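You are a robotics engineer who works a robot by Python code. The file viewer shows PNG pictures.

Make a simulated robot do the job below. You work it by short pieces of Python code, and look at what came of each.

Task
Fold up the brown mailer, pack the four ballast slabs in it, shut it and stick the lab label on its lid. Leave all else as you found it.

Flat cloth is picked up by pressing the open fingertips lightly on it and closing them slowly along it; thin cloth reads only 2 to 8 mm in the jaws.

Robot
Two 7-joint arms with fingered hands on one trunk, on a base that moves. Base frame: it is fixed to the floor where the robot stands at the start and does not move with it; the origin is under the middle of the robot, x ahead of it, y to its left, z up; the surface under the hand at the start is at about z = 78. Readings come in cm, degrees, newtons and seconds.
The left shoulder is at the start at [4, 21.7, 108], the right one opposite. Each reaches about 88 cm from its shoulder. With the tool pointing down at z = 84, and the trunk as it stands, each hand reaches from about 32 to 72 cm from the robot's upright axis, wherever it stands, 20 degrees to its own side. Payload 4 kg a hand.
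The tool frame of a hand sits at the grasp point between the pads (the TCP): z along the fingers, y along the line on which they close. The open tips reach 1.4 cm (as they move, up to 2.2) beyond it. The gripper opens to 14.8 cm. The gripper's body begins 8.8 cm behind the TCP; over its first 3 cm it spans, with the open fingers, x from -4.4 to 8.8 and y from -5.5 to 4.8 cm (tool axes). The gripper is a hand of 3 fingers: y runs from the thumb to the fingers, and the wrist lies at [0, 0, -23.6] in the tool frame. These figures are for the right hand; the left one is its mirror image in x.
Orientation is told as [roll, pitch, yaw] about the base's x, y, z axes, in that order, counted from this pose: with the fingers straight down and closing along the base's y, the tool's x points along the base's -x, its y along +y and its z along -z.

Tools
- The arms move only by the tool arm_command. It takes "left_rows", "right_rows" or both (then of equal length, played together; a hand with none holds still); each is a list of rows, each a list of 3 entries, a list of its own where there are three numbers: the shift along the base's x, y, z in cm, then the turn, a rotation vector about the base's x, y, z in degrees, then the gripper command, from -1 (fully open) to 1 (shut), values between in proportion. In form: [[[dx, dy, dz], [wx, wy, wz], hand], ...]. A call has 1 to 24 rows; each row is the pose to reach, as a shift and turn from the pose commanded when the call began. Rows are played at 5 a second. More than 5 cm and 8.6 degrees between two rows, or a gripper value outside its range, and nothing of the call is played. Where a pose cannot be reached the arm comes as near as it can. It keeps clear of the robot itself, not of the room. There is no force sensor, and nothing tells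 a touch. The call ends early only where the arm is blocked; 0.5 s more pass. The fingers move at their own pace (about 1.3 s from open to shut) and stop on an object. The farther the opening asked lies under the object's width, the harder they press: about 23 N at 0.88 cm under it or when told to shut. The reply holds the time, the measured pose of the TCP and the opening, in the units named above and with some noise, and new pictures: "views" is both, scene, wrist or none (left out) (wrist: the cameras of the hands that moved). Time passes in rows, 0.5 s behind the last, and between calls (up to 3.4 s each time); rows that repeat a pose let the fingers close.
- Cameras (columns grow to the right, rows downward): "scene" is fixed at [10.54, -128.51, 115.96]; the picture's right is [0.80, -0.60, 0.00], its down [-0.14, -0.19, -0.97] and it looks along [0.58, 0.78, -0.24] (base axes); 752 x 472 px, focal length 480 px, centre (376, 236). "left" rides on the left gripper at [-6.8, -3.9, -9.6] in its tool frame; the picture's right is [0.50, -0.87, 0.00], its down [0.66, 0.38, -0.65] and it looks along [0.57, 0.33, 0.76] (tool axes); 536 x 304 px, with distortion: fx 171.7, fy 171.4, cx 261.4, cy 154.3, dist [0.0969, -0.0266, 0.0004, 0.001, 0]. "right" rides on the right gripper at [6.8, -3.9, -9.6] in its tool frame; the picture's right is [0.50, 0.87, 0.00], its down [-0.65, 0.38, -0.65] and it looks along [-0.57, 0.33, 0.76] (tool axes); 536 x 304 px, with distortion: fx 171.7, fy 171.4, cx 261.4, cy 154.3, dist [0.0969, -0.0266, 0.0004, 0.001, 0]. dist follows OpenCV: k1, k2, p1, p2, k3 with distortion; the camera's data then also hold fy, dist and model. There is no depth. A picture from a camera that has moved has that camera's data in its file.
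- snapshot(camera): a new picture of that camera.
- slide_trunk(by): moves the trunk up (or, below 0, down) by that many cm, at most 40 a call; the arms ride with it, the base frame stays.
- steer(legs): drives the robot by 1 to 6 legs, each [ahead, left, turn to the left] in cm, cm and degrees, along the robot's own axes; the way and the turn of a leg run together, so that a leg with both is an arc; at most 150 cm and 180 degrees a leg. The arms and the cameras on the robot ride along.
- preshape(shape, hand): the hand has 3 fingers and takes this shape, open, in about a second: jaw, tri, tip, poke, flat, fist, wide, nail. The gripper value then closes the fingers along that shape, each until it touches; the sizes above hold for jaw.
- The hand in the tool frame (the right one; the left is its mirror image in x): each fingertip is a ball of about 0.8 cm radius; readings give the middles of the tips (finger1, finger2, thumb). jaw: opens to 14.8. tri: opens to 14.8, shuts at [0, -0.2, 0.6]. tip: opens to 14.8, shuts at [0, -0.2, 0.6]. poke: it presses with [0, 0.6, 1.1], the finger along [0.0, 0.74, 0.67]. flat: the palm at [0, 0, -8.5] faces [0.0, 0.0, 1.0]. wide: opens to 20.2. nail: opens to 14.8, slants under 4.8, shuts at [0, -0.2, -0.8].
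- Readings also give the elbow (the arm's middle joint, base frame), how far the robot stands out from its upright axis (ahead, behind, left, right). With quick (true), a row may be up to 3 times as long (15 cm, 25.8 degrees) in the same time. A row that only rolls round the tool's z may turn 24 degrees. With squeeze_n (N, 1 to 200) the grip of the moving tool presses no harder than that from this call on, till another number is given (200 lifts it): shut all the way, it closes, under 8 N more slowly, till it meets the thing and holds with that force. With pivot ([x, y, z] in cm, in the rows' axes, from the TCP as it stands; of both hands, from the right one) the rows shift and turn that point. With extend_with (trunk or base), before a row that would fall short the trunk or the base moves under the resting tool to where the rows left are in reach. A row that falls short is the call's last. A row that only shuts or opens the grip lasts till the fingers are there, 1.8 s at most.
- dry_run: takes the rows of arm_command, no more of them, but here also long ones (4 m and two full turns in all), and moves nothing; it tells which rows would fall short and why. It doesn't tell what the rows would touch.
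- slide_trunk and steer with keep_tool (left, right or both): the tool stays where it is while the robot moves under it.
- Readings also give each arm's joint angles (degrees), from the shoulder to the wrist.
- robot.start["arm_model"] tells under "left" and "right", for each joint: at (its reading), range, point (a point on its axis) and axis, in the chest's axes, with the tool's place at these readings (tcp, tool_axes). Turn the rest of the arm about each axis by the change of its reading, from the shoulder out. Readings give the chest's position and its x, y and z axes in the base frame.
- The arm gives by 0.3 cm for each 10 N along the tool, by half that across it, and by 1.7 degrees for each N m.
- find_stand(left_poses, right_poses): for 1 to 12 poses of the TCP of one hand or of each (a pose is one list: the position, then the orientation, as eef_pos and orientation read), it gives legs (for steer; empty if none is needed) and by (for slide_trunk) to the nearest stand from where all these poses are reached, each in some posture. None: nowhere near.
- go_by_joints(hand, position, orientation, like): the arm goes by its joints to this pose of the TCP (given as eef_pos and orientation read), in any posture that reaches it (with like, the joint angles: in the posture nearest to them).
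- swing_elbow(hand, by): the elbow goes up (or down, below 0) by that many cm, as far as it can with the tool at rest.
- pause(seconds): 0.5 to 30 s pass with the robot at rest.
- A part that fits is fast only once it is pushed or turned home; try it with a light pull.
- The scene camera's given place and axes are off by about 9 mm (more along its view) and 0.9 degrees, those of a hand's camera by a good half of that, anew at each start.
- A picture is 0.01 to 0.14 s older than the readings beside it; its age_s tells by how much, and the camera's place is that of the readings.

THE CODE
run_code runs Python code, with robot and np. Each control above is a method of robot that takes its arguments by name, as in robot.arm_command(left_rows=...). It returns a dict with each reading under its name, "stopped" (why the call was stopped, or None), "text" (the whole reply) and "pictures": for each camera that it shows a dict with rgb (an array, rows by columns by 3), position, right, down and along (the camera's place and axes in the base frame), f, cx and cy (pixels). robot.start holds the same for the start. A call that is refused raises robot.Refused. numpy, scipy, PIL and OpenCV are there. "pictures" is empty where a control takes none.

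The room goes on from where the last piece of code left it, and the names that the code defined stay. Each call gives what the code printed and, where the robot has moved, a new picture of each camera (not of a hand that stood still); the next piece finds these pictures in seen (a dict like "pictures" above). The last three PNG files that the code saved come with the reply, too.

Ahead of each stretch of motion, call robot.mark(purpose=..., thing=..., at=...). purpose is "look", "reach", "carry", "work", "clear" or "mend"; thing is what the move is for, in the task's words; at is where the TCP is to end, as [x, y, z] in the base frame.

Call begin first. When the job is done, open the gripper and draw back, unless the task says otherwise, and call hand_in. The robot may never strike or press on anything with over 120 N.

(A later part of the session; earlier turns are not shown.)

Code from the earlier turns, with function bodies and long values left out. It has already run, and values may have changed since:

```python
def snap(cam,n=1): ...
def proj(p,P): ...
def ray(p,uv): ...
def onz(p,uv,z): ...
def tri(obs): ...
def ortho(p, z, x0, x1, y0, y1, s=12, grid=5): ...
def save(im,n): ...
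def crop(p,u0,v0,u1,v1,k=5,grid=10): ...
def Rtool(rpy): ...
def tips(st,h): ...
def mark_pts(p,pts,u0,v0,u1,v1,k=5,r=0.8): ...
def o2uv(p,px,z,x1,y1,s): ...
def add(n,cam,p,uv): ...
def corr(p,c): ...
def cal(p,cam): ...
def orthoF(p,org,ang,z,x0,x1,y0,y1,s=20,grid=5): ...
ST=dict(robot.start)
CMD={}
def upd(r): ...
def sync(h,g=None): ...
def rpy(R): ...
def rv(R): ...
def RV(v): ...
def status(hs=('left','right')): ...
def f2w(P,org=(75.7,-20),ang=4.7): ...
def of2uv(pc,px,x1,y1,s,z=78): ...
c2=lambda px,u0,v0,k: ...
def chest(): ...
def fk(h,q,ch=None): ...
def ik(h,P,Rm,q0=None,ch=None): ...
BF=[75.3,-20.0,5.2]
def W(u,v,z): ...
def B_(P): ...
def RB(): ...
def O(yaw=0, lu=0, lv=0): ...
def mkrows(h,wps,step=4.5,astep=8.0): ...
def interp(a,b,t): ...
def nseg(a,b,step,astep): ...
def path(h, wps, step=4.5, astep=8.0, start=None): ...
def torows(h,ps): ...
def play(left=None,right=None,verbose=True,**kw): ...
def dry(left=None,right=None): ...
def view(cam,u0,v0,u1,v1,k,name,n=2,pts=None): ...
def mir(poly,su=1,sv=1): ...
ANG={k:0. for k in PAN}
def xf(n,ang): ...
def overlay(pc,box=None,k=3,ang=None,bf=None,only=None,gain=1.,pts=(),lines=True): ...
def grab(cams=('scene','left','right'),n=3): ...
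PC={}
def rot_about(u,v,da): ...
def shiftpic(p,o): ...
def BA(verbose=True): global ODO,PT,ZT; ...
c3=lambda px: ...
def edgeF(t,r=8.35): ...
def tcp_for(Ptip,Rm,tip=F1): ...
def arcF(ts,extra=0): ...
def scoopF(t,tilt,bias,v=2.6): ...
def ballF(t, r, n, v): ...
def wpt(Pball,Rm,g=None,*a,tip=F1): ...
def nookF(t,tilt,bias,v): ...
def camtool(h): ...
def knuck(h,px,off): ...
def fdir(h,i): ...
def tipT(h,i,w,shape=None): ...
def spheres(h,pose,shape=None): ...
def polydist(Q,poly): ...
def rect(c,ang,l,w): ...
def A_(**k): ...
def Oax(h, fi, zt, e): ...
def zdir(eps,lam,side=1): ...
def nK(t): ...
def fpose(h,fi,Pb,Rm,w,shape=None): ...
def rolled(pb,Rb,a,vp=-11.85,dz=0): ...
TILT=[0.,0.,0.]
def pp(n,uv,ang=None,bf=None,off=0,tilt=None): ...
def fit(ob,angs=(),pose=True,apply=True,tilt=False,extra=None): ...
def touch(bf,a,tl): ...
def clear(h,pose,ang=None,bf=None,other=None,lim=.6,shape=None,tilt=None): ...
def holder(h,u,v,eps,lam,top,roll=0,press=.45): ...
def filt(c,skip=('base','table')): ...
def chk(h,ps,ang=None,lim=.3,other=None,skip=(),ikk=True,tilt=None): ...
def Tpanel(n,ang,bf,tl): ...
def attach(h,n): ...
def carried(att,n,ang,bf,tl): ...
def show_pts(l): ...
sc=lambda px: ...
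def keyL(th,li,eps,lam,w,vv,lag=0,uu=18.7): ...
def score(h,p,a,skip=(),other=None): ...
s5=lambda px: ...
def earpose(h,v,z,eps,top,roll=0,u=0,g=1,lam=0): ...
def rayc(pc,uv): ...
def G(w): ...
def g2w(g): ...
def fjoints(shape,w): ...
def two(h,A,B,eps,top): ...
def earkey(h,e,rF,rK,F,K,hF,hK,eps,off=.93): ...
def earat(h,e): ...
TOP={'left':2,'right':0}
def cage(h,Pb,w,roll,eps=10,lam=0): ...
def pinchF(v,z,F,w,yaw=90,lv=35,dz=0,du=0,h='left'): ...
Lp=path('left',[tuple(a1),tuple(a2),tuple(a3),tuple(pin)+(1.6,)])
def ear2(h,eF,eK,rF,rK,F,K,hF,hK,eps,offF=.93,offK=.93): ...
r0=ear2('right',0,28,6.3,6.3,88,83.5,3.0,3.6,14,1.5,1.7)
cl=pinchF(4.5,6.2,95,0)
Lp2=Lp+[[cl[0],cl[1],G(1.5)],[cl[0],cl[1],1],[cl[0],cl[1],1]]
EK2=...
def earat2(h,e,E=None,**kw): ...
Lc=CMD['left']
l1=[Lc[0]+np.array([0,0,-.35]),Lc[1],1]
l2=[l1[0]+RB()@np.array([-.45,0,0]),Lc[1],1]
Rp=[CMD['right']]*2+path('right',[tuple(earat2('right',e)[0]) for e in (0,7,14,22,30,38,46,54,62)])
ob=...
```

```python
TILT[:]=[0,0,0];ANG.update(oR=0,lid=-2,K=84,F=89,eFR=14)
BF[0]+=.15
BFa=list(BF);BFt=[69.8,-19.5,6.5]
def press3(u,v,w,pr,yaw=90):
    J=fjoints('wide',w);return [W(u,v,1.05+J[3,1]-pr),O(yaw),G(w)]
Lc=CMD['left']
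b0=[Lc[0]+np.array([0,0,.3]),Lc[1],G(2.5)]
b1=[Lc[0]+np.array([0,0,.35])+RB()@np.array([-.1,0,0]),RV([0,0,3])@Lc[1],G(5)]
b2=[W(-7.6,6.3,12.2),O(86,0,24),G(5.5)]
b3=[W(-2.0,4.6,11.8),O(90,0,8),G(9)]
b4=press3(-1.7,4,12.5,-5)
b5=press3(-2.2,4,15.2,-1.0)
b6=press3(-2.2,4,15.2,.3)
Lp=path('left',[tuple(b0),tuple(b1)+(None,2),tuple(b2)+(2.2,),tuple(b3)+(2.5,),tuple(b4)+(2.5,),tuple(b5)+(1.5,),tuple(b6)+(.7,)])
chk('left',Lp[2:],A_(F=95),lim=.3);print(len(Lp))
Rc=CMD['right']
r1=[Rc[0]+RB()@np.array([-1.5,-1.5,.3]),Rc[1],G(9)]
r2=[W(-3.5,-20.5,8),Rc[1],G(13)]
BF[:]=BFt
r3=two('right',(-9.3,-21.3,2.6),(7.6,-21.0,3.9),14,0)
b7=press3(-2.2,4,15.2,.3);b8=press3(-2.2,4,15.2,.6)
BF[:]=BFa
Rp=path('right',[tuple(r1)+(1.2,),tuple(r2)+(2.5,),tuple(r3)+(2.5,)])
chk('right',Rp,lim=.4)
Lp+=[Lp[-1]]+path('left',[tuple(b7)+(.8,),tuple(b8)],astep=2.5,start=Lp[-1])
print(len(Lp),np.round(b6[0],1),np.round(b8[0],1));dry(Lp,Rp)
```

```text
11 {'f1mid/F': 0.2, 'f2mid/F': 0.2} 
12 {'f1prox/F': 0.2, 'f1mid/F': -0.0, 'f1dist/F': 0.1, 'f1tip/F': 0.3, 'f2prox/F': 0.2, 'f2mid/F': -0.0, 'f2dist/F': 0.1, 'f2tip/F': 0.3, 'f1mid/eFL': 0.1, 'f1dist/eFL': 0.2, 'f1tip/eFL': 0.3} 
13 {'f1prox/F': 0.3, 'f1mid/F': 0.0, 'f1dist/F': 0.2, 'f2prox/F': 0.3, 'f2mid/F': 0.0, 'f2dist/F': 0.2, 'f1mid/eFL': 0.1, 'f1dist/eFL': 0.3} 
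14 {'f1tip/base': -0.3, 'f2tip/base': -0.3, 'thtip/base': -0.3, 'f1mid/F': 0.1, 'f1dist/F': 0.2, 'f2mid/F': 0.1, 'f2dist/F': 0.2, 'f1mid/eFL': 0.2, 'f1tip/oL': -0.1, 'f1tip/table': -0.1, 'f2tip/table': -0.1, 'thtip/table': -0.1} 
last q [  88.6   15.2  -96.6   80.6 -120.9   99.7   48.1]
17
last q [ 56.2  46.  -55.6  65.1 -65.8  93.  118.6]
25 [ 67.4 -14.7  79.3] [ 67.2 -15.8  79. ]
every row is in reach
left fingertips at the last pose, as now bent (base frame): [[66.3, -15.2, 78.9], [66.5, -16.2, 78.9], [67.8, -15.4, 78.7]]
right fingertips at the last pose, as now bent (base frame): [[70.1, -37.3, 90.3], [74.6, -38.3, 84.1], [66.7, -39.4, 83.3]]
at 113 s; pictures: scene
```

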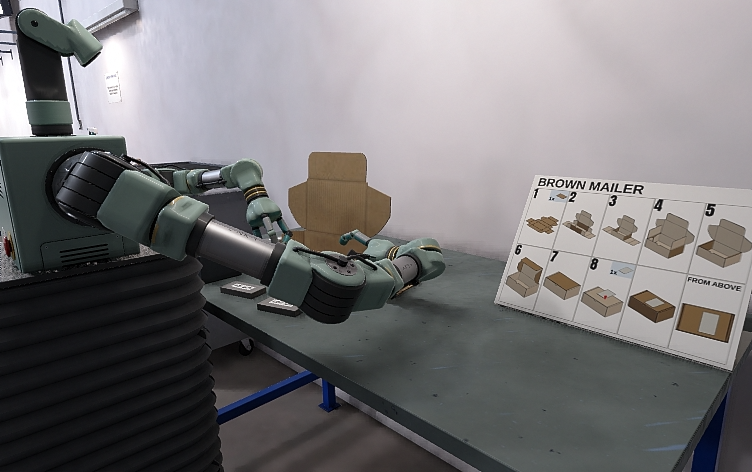

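```python
Lp=path('left',[tuple(b0),tuple(b1)+(None,2),tuple(b2)+(2.2,),tuple(b3)+(2.5,)])
robot.mark(purpose='mend',thing='brown mailer (hold its floor)',at=[float(x) for x in b6[0]])
play(Lp,Rp)
grab()
ANG.update(F=94,eFR=6)
save(overlay(PC['right']),'b.png')
save(overlay(PC['left']),'c.png')
```

```text
left pos [67.05, -13.76, 89.75] err [-0.34  0.35 -0.15] rerr [ 0.2  0.3 -0. ] w 8.95 q [96.5, 22.4, -89.2, 88.2, -115.3, 103.6, 46.7] tips [[-4.59, 2.73, 0.63], [4.51, 2.63, 0.53], [-0.04, -5.18, 0.54]]
right pos [70.69, -38.88, 85.97] err [-0.1   0.19 -0.01] rerr [-0.2  0.1 -0.1] w 17.78 q [55.7, 47.2, -55.2, 68.2, -65.2, 90.9, 120.6] tips [[8.49, 4.87, -0.38], [-8.39, 4.75, -0.41], [0.02, -9.73, -0.42]]
t 115.6 stopped None chest [14.52, -24.96, 107.5]
at 116 s; pictures: scene, right, left, b.png, c.png
```

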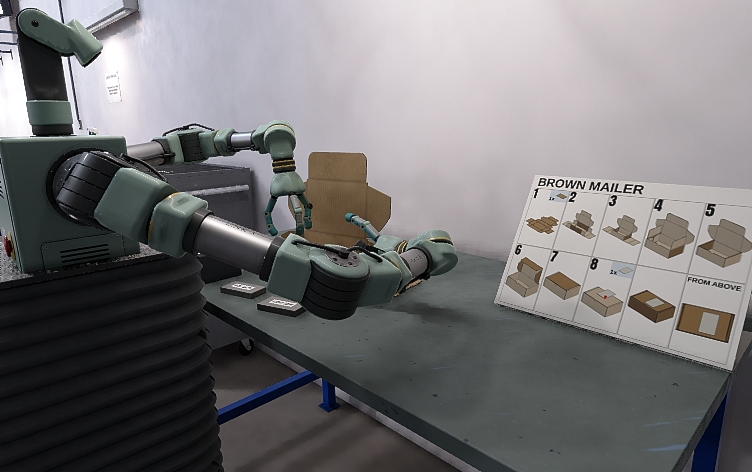

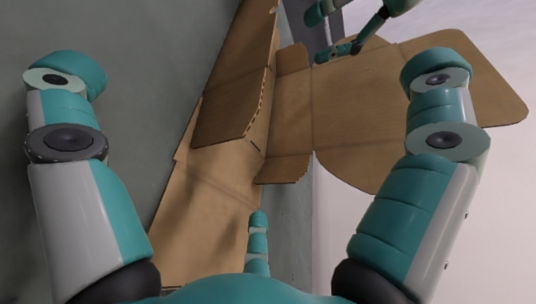

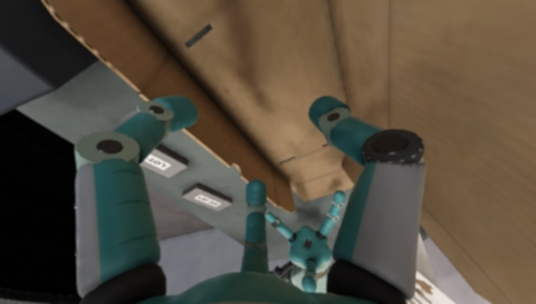

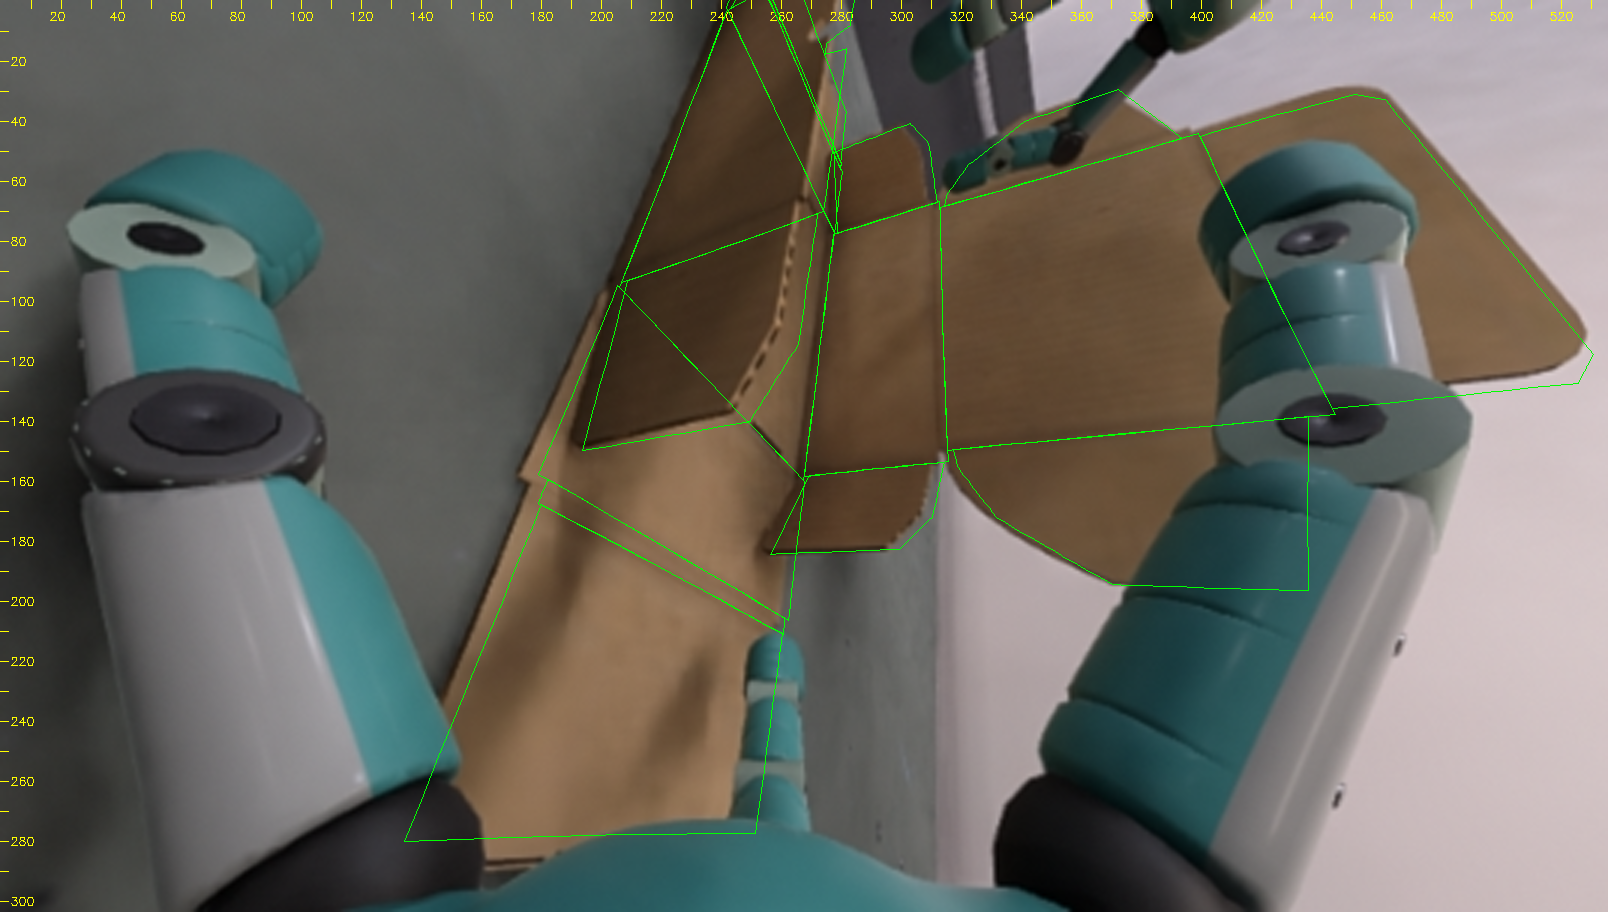

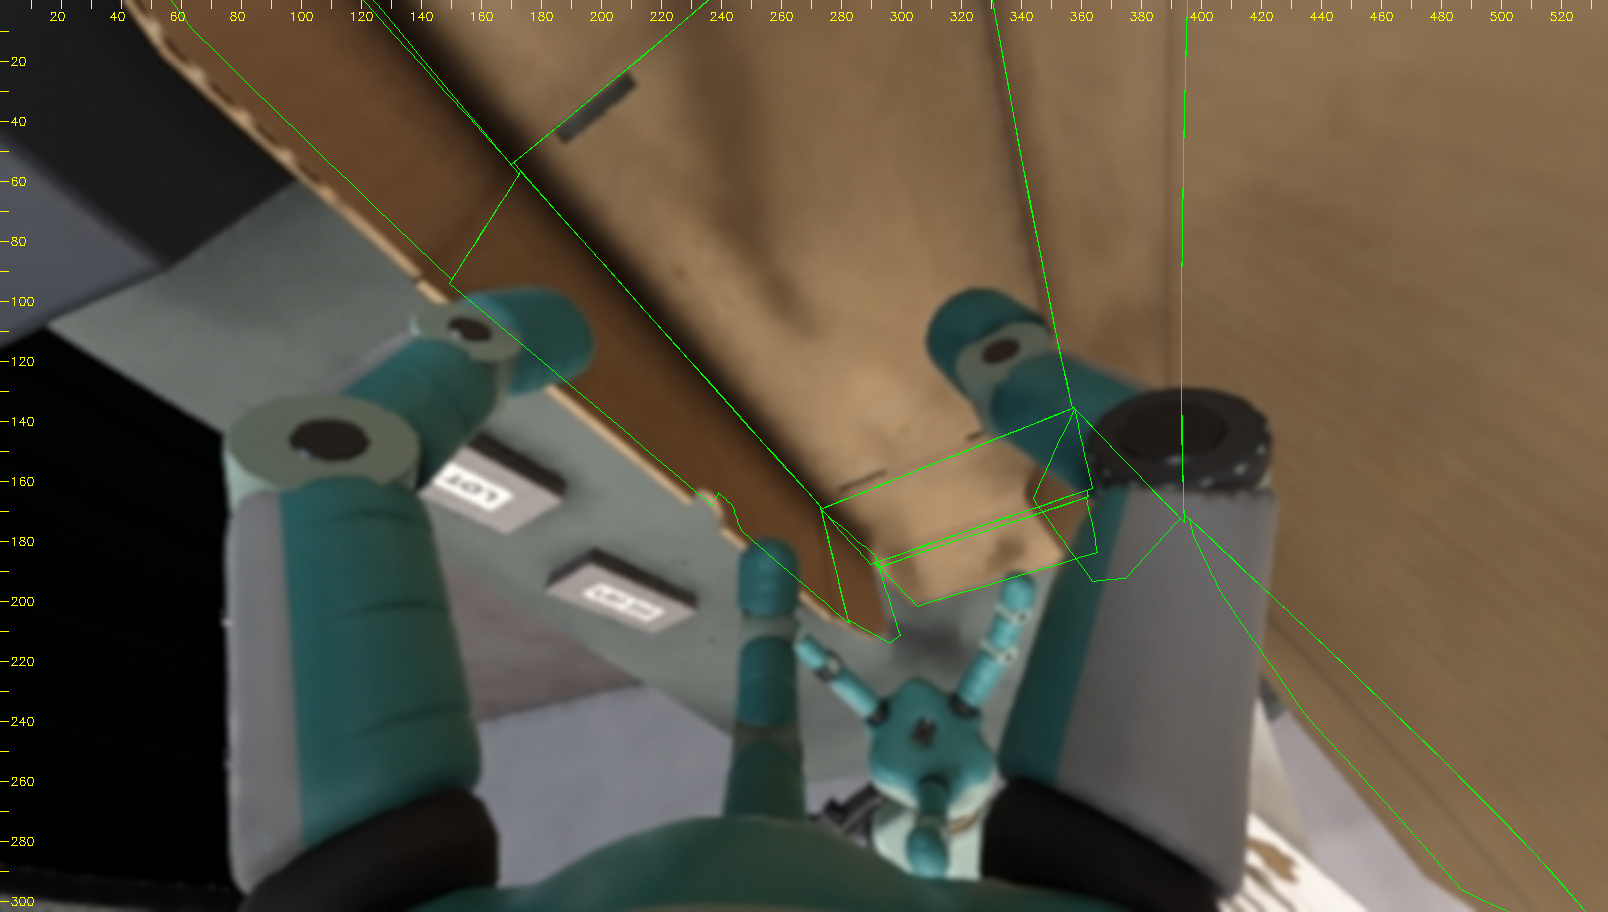

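```python
ob=[('eFR',(-8.05,-18.9),'right',c3((580,447))),('eFR',(-14.3,-18.9),'right',c3((735,411))),('F',(-16.1,-11.55),'right',c3((802,202))),('oR',(-7.85,-20.2),'right',c3((519,474))),('eKR',(8.05,-18.9),'right',c3((765,551))),('eKR',(14.3,-18.9),'right',c3((885,549))),('lid',(16.2,-11),'right',c3((942,453))),('lid',(31.2,10.8),'right',c3((1188,128))),('oR',(7.85,-20.2),'right',c3((783,615))),
('base',(-5.6,-11.3),'left',c3((838,490))),('base',(-2.45,-11.3),'left',c3((886,470))),('base',(2.45,-11.3),'left',c3((967,439))),('base',(-5.6,11.3),'left',c3((560,137))),('base',(-2.45,11.3),'left',c3((631,79))),('F',(-16.1,11.55),'left',c3((420,280))),('F',(-15.1,0),'left',c3((707,492))),('iR',(-7.2,-28.95),'left',c3((917,603))),('eKR',(8.05,-18.9),'left',c3((1028,500)))]
fit(ob,('F','K','eFR','eKR'))
BFa=list(BF)
b4=press3(-1.4,3.8,12.5,-5);b5=press3(-1.85,3.8,15.2,-1.0);b6=press3(-1.85,3.8,15.2,.3)
BF[:]=BFt;b7=press3(-1.85,3.8,15.2,.3);b8=press3(-1.85,3.8,15.2,.6);BF[:]=BFa
Lp=path('left',[tuple(b4)+(2.5,),tuple(b5)+(1.5,),tuple(b6)+(.7,)]);chk('left',Lp,lim=.2)
Lp+=path('left',[tuple(b7)+(.8,),tuple(b8)],astep=2.5,start=Lp[-1])
robot.mark(purpose='mend',thing='brown mailer (hold its floor, turn it back)',at=[float(x) for x in b8[0]])
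play(Lp)
BF[:]=BFt
grab()
for h in ('left','right'): print(h,[np.round(B_(t),2) for t in tips(ST,h)])
save(overlay(PC['right']),'b.png')
save(overlay(PC['left']),'c.png')
```

```text
[ 70.45 -17.72  18.96] [0 0 0] {'F': 92.8, 'K': 83.8, 'eFR': 7.9, 'eKR': 26.8} [1.9 3.8 5.9 5.6 1.1 4.  2.7 3.1 0.5 1.2 1.  0.9 1.1 1.1 2.6 3.2 2.2 0.8]
7 {'f1tip/base': -0.3, 'f2tip/base': -0.3, 'thtip/base': -0.3, 'f1tip/oL': 0.1, 'f1tip/table': -0.1, 'f2tip/table': -0.1, 'thtip/table': -0.1} 
last q [  88.5   15.2  -96.4   80.5 -121.1   99.9   47.6]
left pos [67.34, -15.64, 79.48] err [-0.19  0.29  0.47] rerr [ 0.1 -0.3  0.6] w 14.94 q [89.9, 14.6, -97.9, 82.2, -119.7, 98.5, 38.5] tips [[-7.23, 4.17, 0.5], [7.25, 4.15, 0.51], [-0.05, -8.43, 0.46]]
t 119.0 stopped None chest [14.51, -24.96, 107.5]
left [array([-6.25, 11.3 ,  0.87]), array([-6.08, -3.18,  0.84]), array([6.42, 4.25, 0.96])]
right [array([ -2.1 , -17.38,  17.41]), array([  7.35, -20.84,   3.86]), array([ -9.35, -21.13,   2.64])]
at 119 s; pictures: scene, left, b.png, c.png
```

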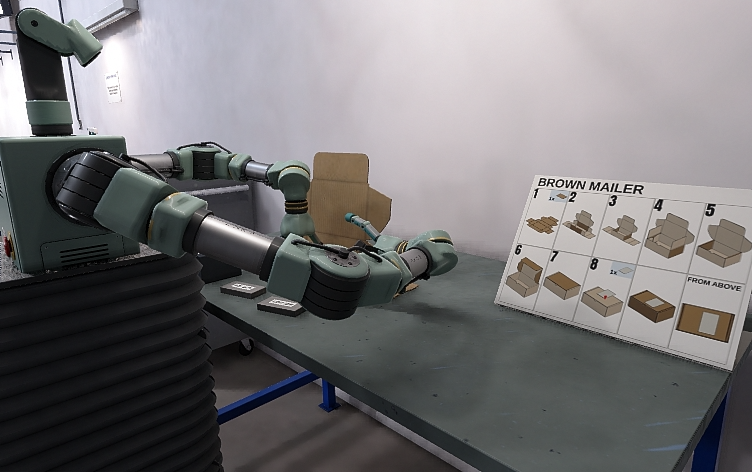

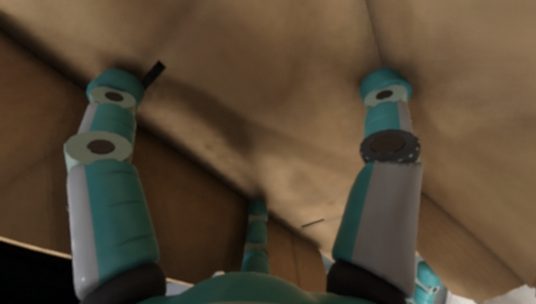

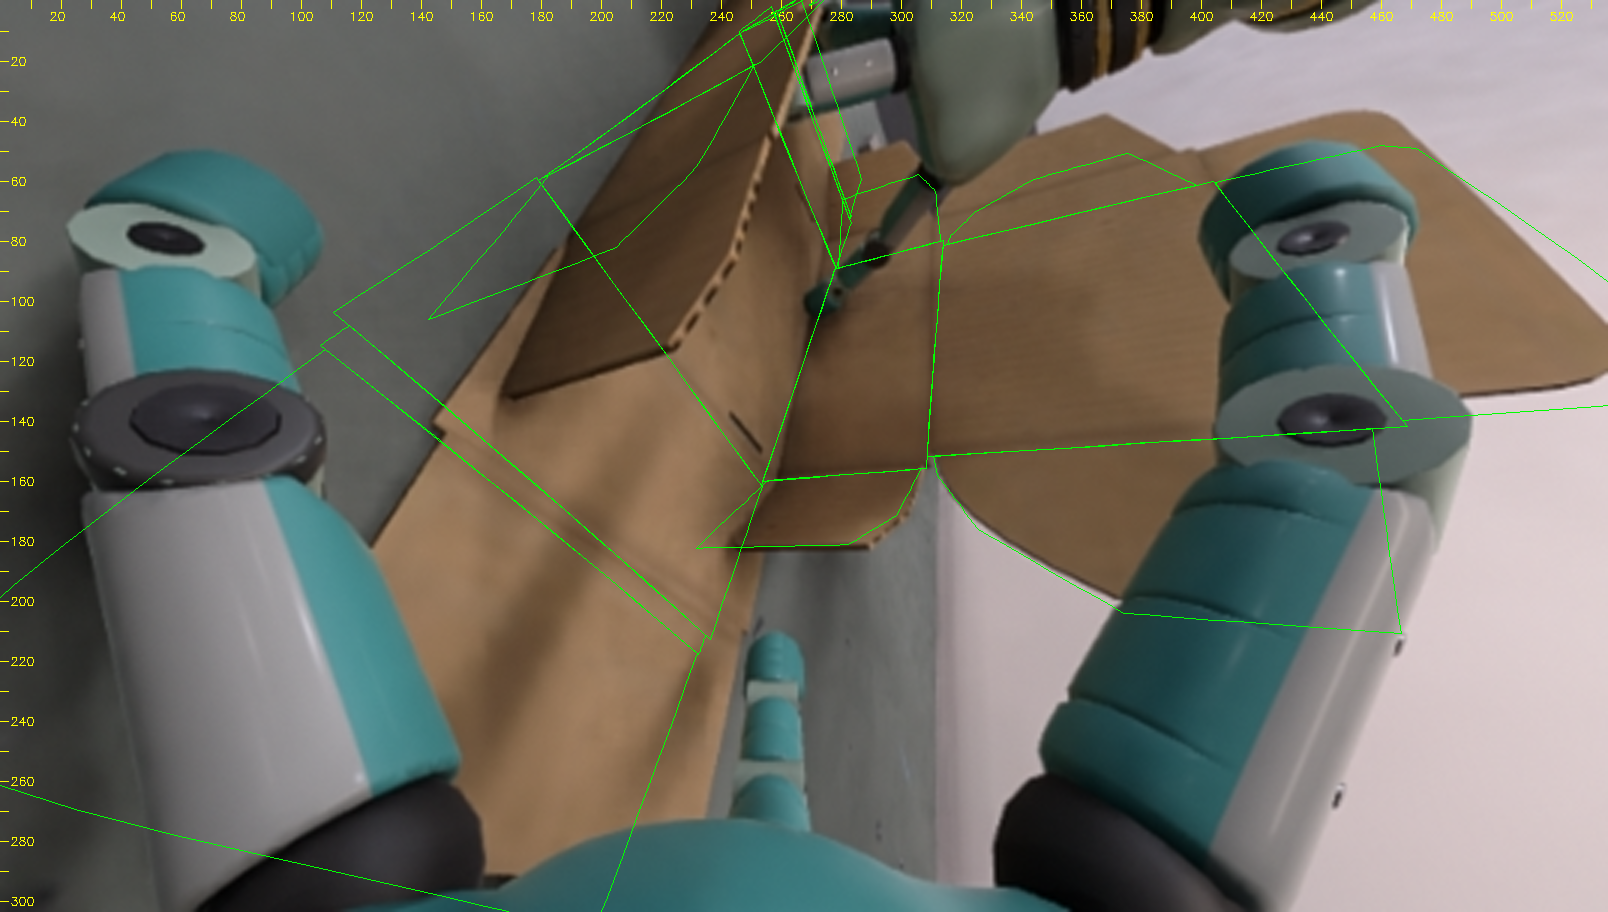

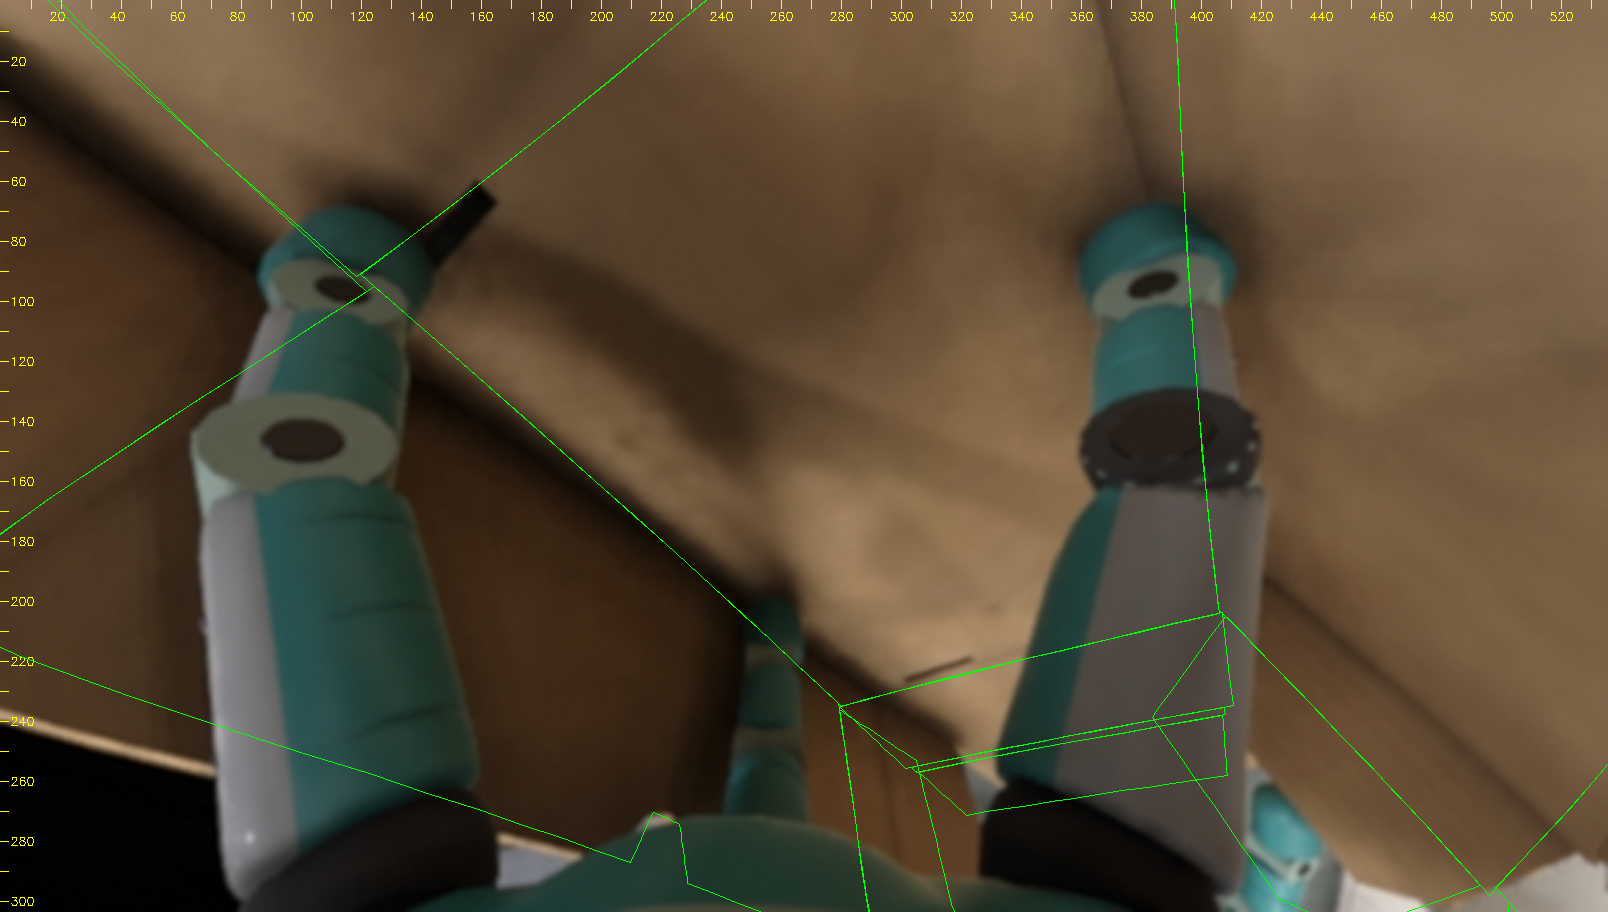

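```python
ob=[('eFR',(-8.05,-18.9),'right',c3((505,400))),('eFR',(-14.3,-18.9),'right',c3((675,349))),('F',(-16.1,-11.55),'right',c3((772,137))),('oR',(-7.85,-20.2),'right',c3((433,425))),('eKR',(8.05,-18.9),'right',c3((737,549))),('eKR',(14.3,-18.9),'right',c3((870,549))),('lid',(16.2,-11),'right',c3((930,456))),('lid',(31.2,10.8),'right',c3((1195,149))),('oR',(7.85,-20.2),'right',c3((745,630))),('base',(2.45,-11.3),'right',c3((730,413))),('base',(5.6,-11.3),'right',c3((761,452))),
('base',(-5.6,-11.3),'left',c3((904,681))),('base',(-2.45,-11.3),'left',c3((973,657))),('base',(-2.45,11.3),'left',c3((487,190))),('F',(-15.1,0),'left',c3((660,812)))]
BF[:]=[70,-18.7,13.5]
fit(ob,('F','K','eFR','eKR','lid'))
for h in ('left','right'): print(h,[np.round(B_(t),2) for t in tips(ST,h)])
save(overlay(PC['right']),'b.png')
save(overlay(PC['left']),'c.png')
```

```text
[ 69.61 -18.88  14.49] [0. 0. 0.] {'F': 92.3, 'K': 83.4, 'eFR': 7.4, 'eKR': 26.9, 'lid': -4.1} [1.1 2.6 5.2 4.8 0.7 2.  3.3 2.1 2.8 1.4 2.  1.6 0.7 4.6 5.6]
left [array([-4.59, 11.41,  0.87]), array([-6.43, -2.95,  0.84]), array([6.98, 2.67, 0.96])]
right [array([ -4.46, -17.57,  17.41]), array([  4.41, -22.31,   3.86]), array([-12.17, -20.27,   2.64])]
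at 119 s; pictures: b.png, c.png
```

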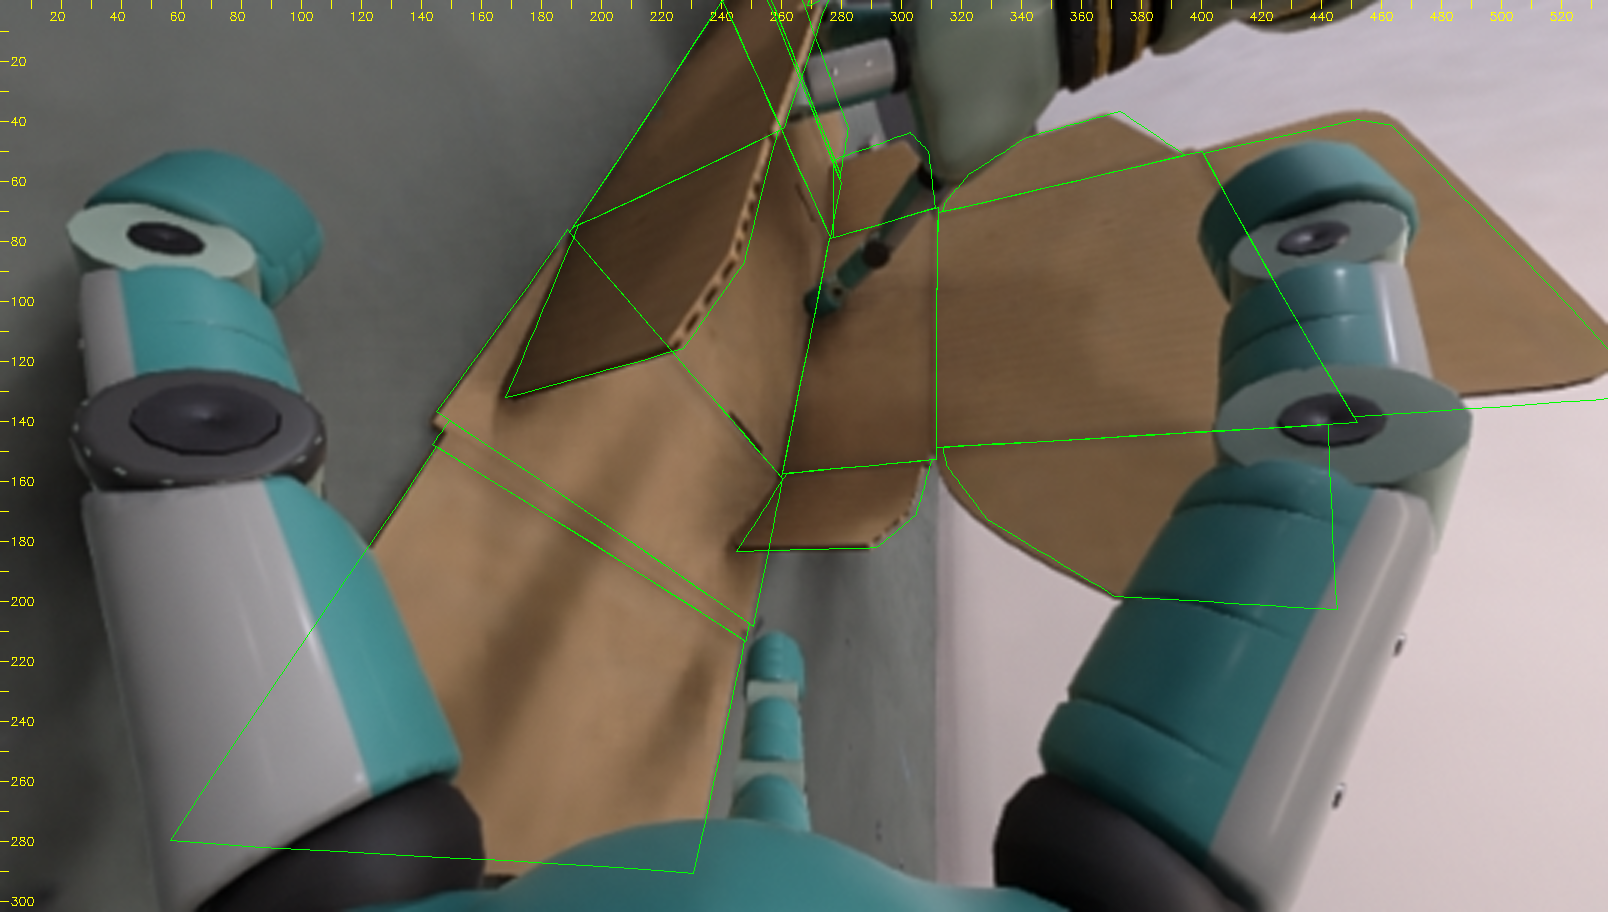

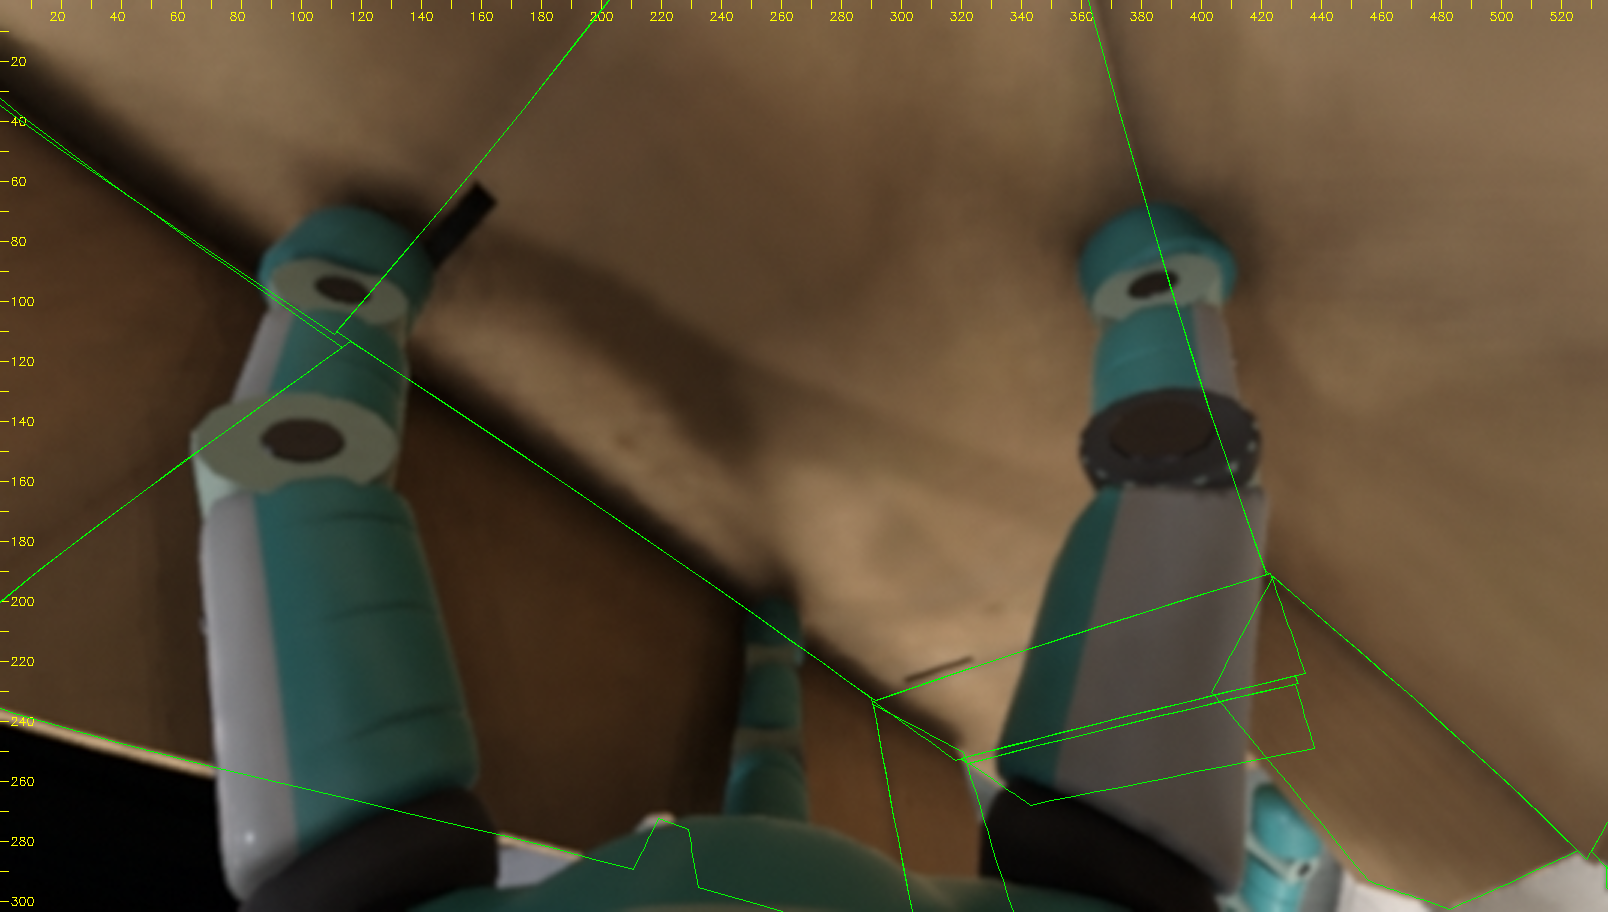

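```python
ANG.update(lid=-2)
EK2=np.array([(7,27,6.3,5.7,92.3,83.5,2.2,3.3,14),(18,35,6.3,5.6,92.3,83.5,2.3,3.6,14),(30,44,6.2,5.5,92,83.5,2.6,4.0,13),(45,54,5.8,5.3,91.5,83.5,3.0,4.3,12),(60,64,5.3,5.1,91,84,3.2,4.5,11),(75,76,5.0,4.9,91,87,3.2,4.5,10),(90,90,4.8,4.75,91,90,3.2,4.5,10),(105,105,4.7,4.7,91,91,3.2,4.5,10),(120,120,4.75,4.75,91,91,3.2,4.5,10),(140,140,4.9,4.9,91,91,3.2,4.5,10)],float)
st=earat2('right',7,offF=1.6,offK=1.6)
s0=two('right',st[2]+[-.3,-2.6,0],st[3]+[.5,-3.2,0],14,0)
Rp=path('right',[tuple(s0)+(2.5,),tuple(st[0])+(1.2,)],astep=5)
chk('right',Rp,lim=.4,other=[CMD['left']])
for e in (7,30,60,90,120,140):
    p,a,A,B=earat2('right',e);print(e,ik('right',p[0],p[1]),clear('right',p,a,lim=.3,other=CMD['left']),filt(clear('left',CMD['left'],a,lim=.3)))
Rp+=path('right',[tuple(earat2('right',e)[0]) for e in (7,14,22,30,38,46,54,62)],start=Rp[-1])
dry(None,Rp)
```

```text
last q [ 65.5  33.7 -64.2  44.1 -72.6 110.9 102.4]
7 (array([ 66.5,  32.6, -65.7,  40.7, -73.6, 114.1,  98.2]), 0.0) {'thdist/eFR': -0.1, 'thtip/eFR': 0.0, 'f2tip/eKR': 0.0} {'f2mid/F': 0.2, 'thmid/K': 0.2, 'thdist/K': 0.0, 'thtip/K': -0.2, 'f1tip/oL': -0.2}
30 (array([ 68.6,  28.4, -69. ,  31.6, -76.3, 121.7,  85. ]), 0.01) {'thtip/eFR': 0.0, 'f2tip/eKR': 0.0} {'f2mid/F': 0.2, 'thmid/K': 0.2, 'thdist/K': 0.0, 'thtip/K': -0.2, 'f1tip/oL': -0.2}
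60 (array([ 63.7,  30.9, -62.5,  41.5, -71.2, 109.7,  92.7]), 0.0) {'thtip/eFR': 0.0, 'f2tip/eKR': 0.0} {'f2mid/F': 0.3, 'thmid/K': 0.1, 'thdist/K': -0.0, 'thtip/K': -0.2, 'f1tip/oL': -0.2}
90 (array([ 59.2,  31.9, -58.6,  49.5, -68. , 100. , 100.1]), 0.0) {'thtip/eFR': 0.0, 'f2tip/eKR': 0.0} {'f2mid/F': 0.3, 'thmid/K': -0.1, 'thdist/K': -0.2, 'thtip/K': -0.2, 'f1tip/oL': -0.2}
120 (array([ 58.1,  31.2, -57.9,  53.9, -67.3,  95. , 106. ]), 0.0) {'thtip/eFR': 0.0, 'f2tip/eKR': 0.0} {'f2mid/F': 0.3, 'thmid/K': -0.2, 'thdist/K': -0.2, 'thtip/K': -0.2, 'f1tip/oL': -0.2}
140 (array([ 58. ,  30.6, -57.8,  56.5, -67. ,  92.2, 111.1]), 0.0) {'thdist/eFR': 0.3, 'thtip/eFR': 0.0, 'f2dist/eKR': 0.2, 'f2tip/eKR': 0.0} {'f2mid/F': 0.3, 'thmid/K': -0.2, 'thdist/K': -0.2, 'thtip/K': -0.2, 'f1tip/oL': -0.2}
every row is in reach
right fingertips at the last pose, as now bent (base frame): [[70.4, -32.3, 94.0], [82.1, -31.7, 82.0], [66.5, -36.5, 78.1]]
at 119 s; pictures: scene
```

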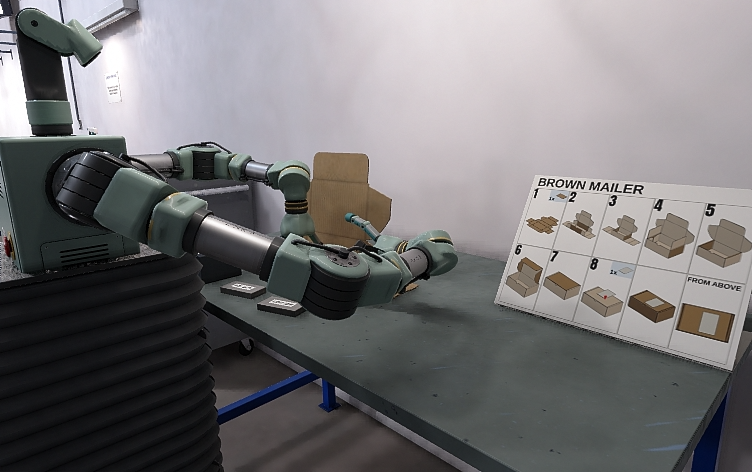

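```python
robot.mark(purpose='work',thing='right ears of the brown mailer',at=[float(x) for x in Rp[-1][0]])
play(None,Rp)
grab()
ANG.update(earat2('right',62)[1])
for h in ('left','right'): print(h,[np.round(B_(t),2) for t in tips(ST,h)])
print(earat2('right',62)[2:])
save(overlay(PC['right']),'b.png')
save(overlay(PC['left']),'c.png')
```

```text
right pos [72.92, -33.29, 84.35] err [-0.14  0.03 -0.11] rerr [-0.4  0.2  0.1] w 6.55 q [62.5, 32.6, -61.2, 46.4, -70.3, 106.5, 96.3] tips [[2.12, 1.26, 0.15], [-2.98, 1.74, 0.4], [0.0, -4.65, 0.61]]
t 122.2 stopped None chest [14.53, -24.97, 107.5]
left [array([-4.64, 11.35,  0.92]), array([-6.57, -2.97,  0.84]), array([6.8 , 2.58, 0.83])]
right [array([ -0.94, -14.17,   8.58]), array([  2.91, -14.57,   5.21]), array([ -3.79, -14.82,   3.01])]
(array([ -3.48709737, -14.84056168,   3.24607821]), array([  3.9733252 , -14.49275228,   5.01188589]))
at 123 s; pictures: scene, right, b.png, c.png
```

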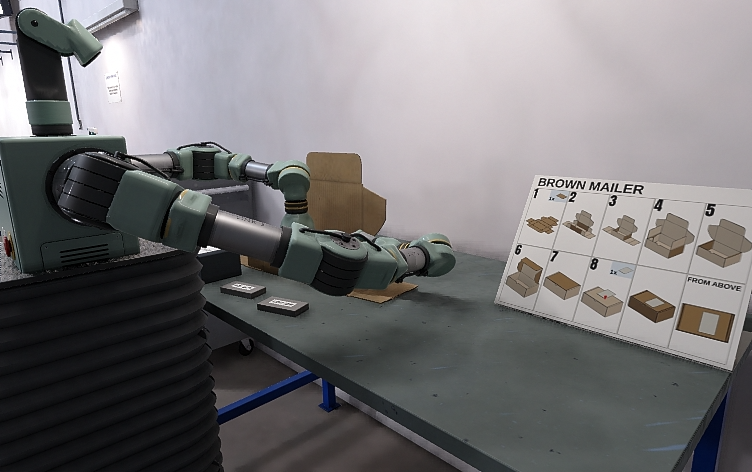

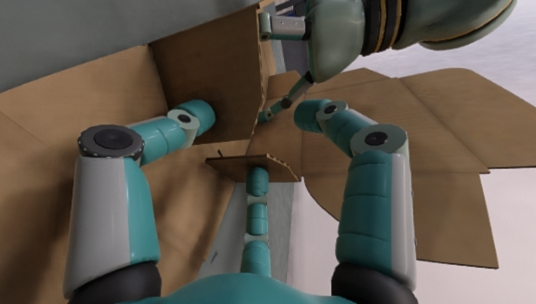

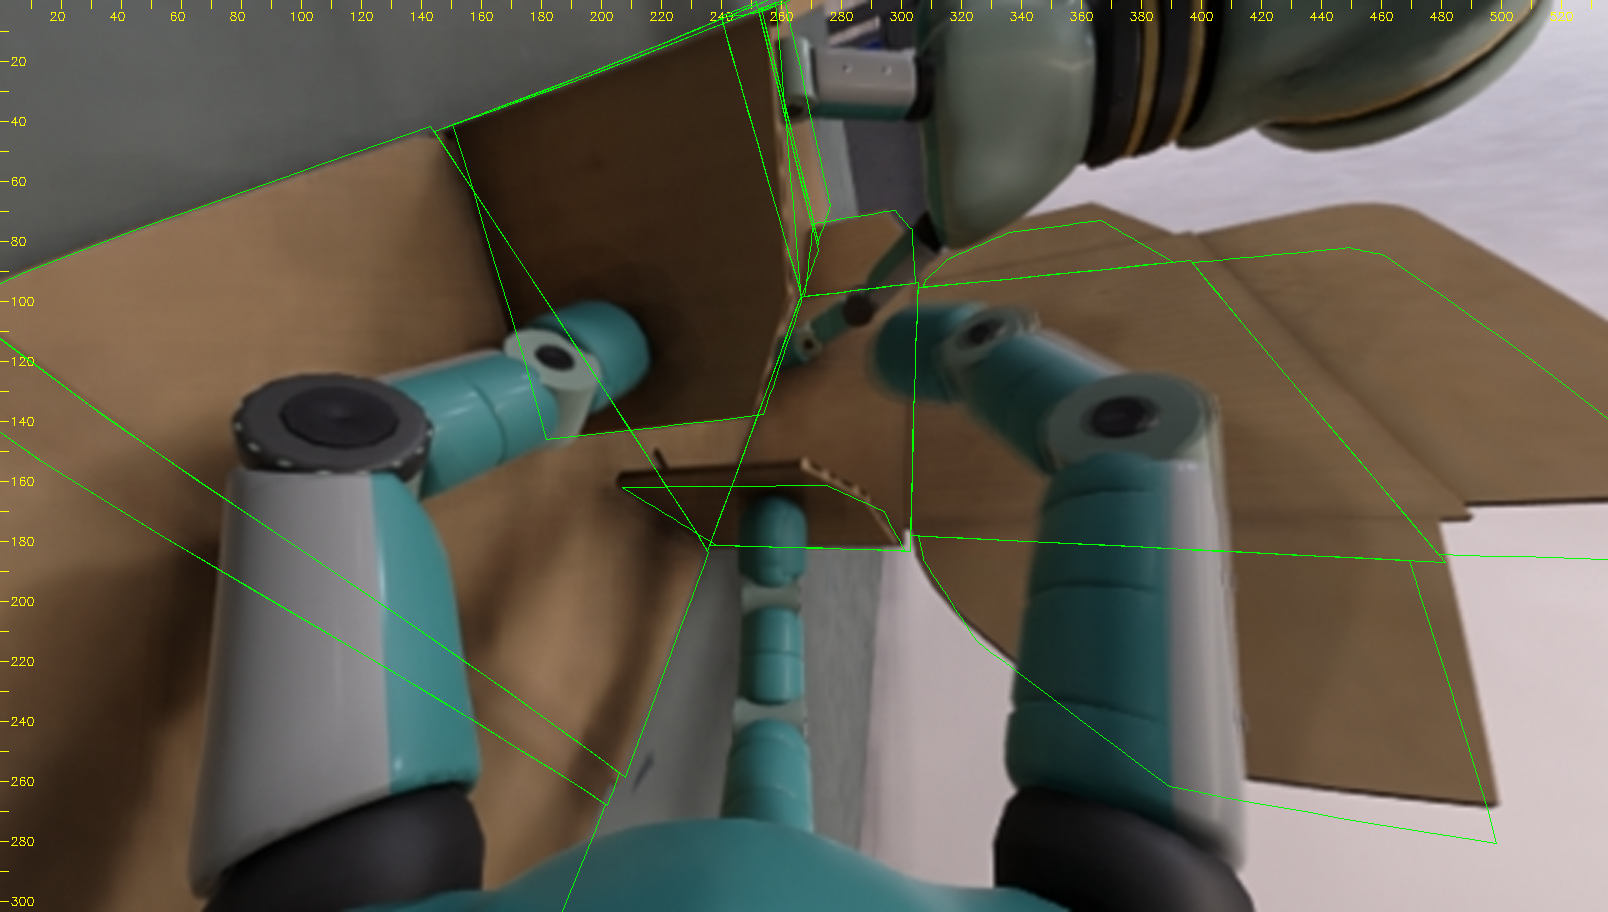

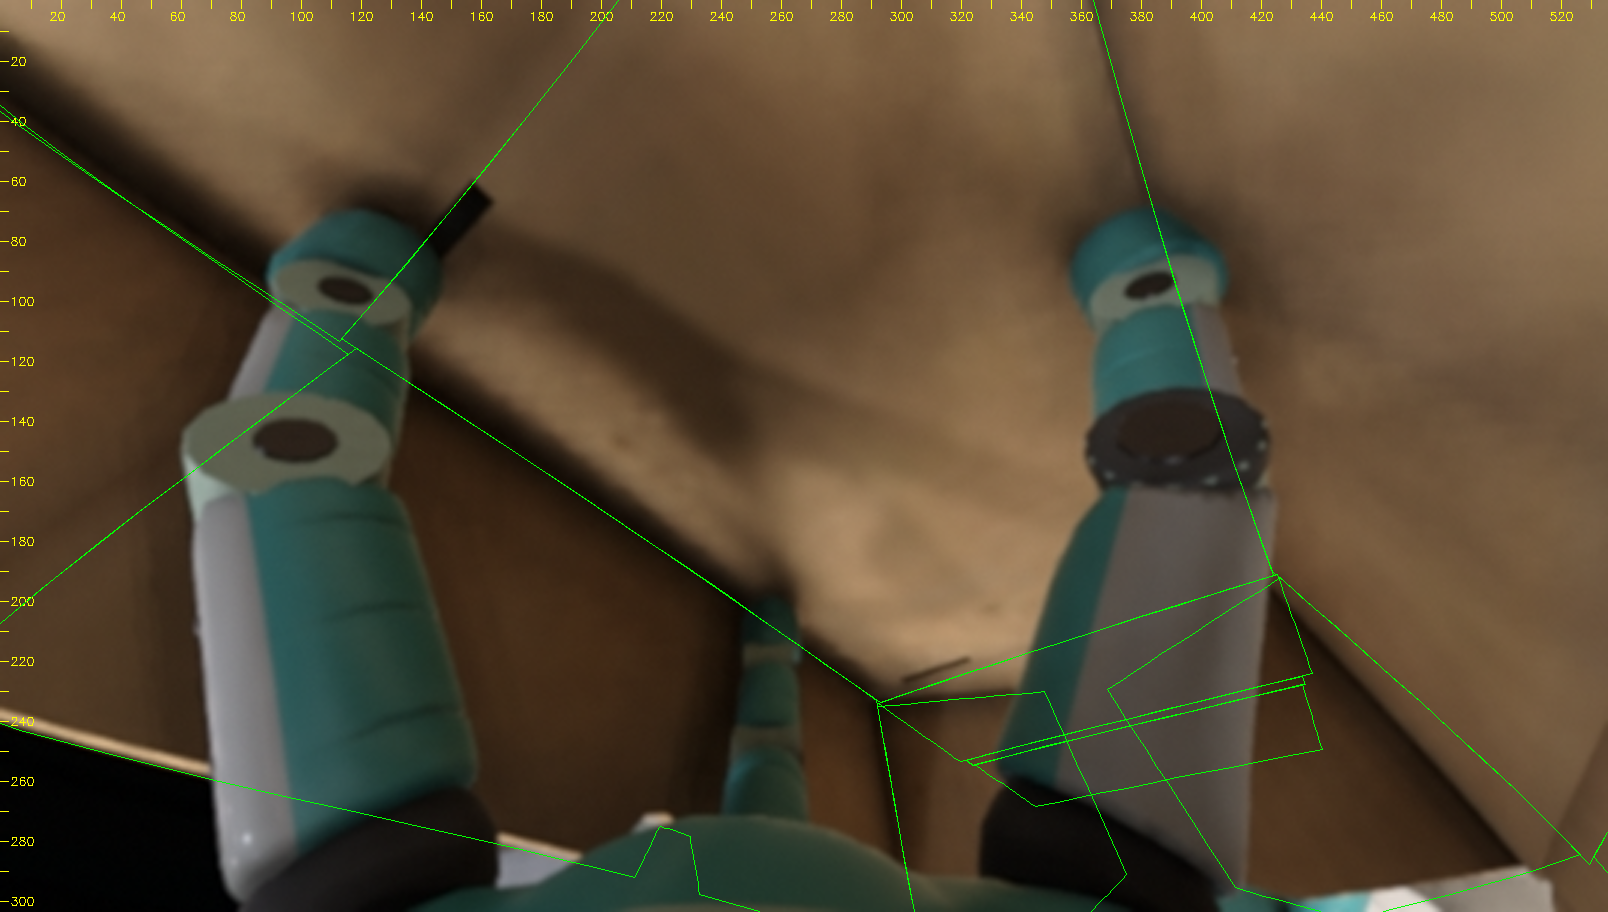

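```python
r=robot.snapshot(camera='right');print(r['text'][:1500])
grab(('right',))
save(overlay(PC['right'],lines=False,pts=[]),'b.png')
print(g2w(CMD['right'][2]))
```

```text
taken
7.261674261331385
at 123 s; pictures: b.png
```

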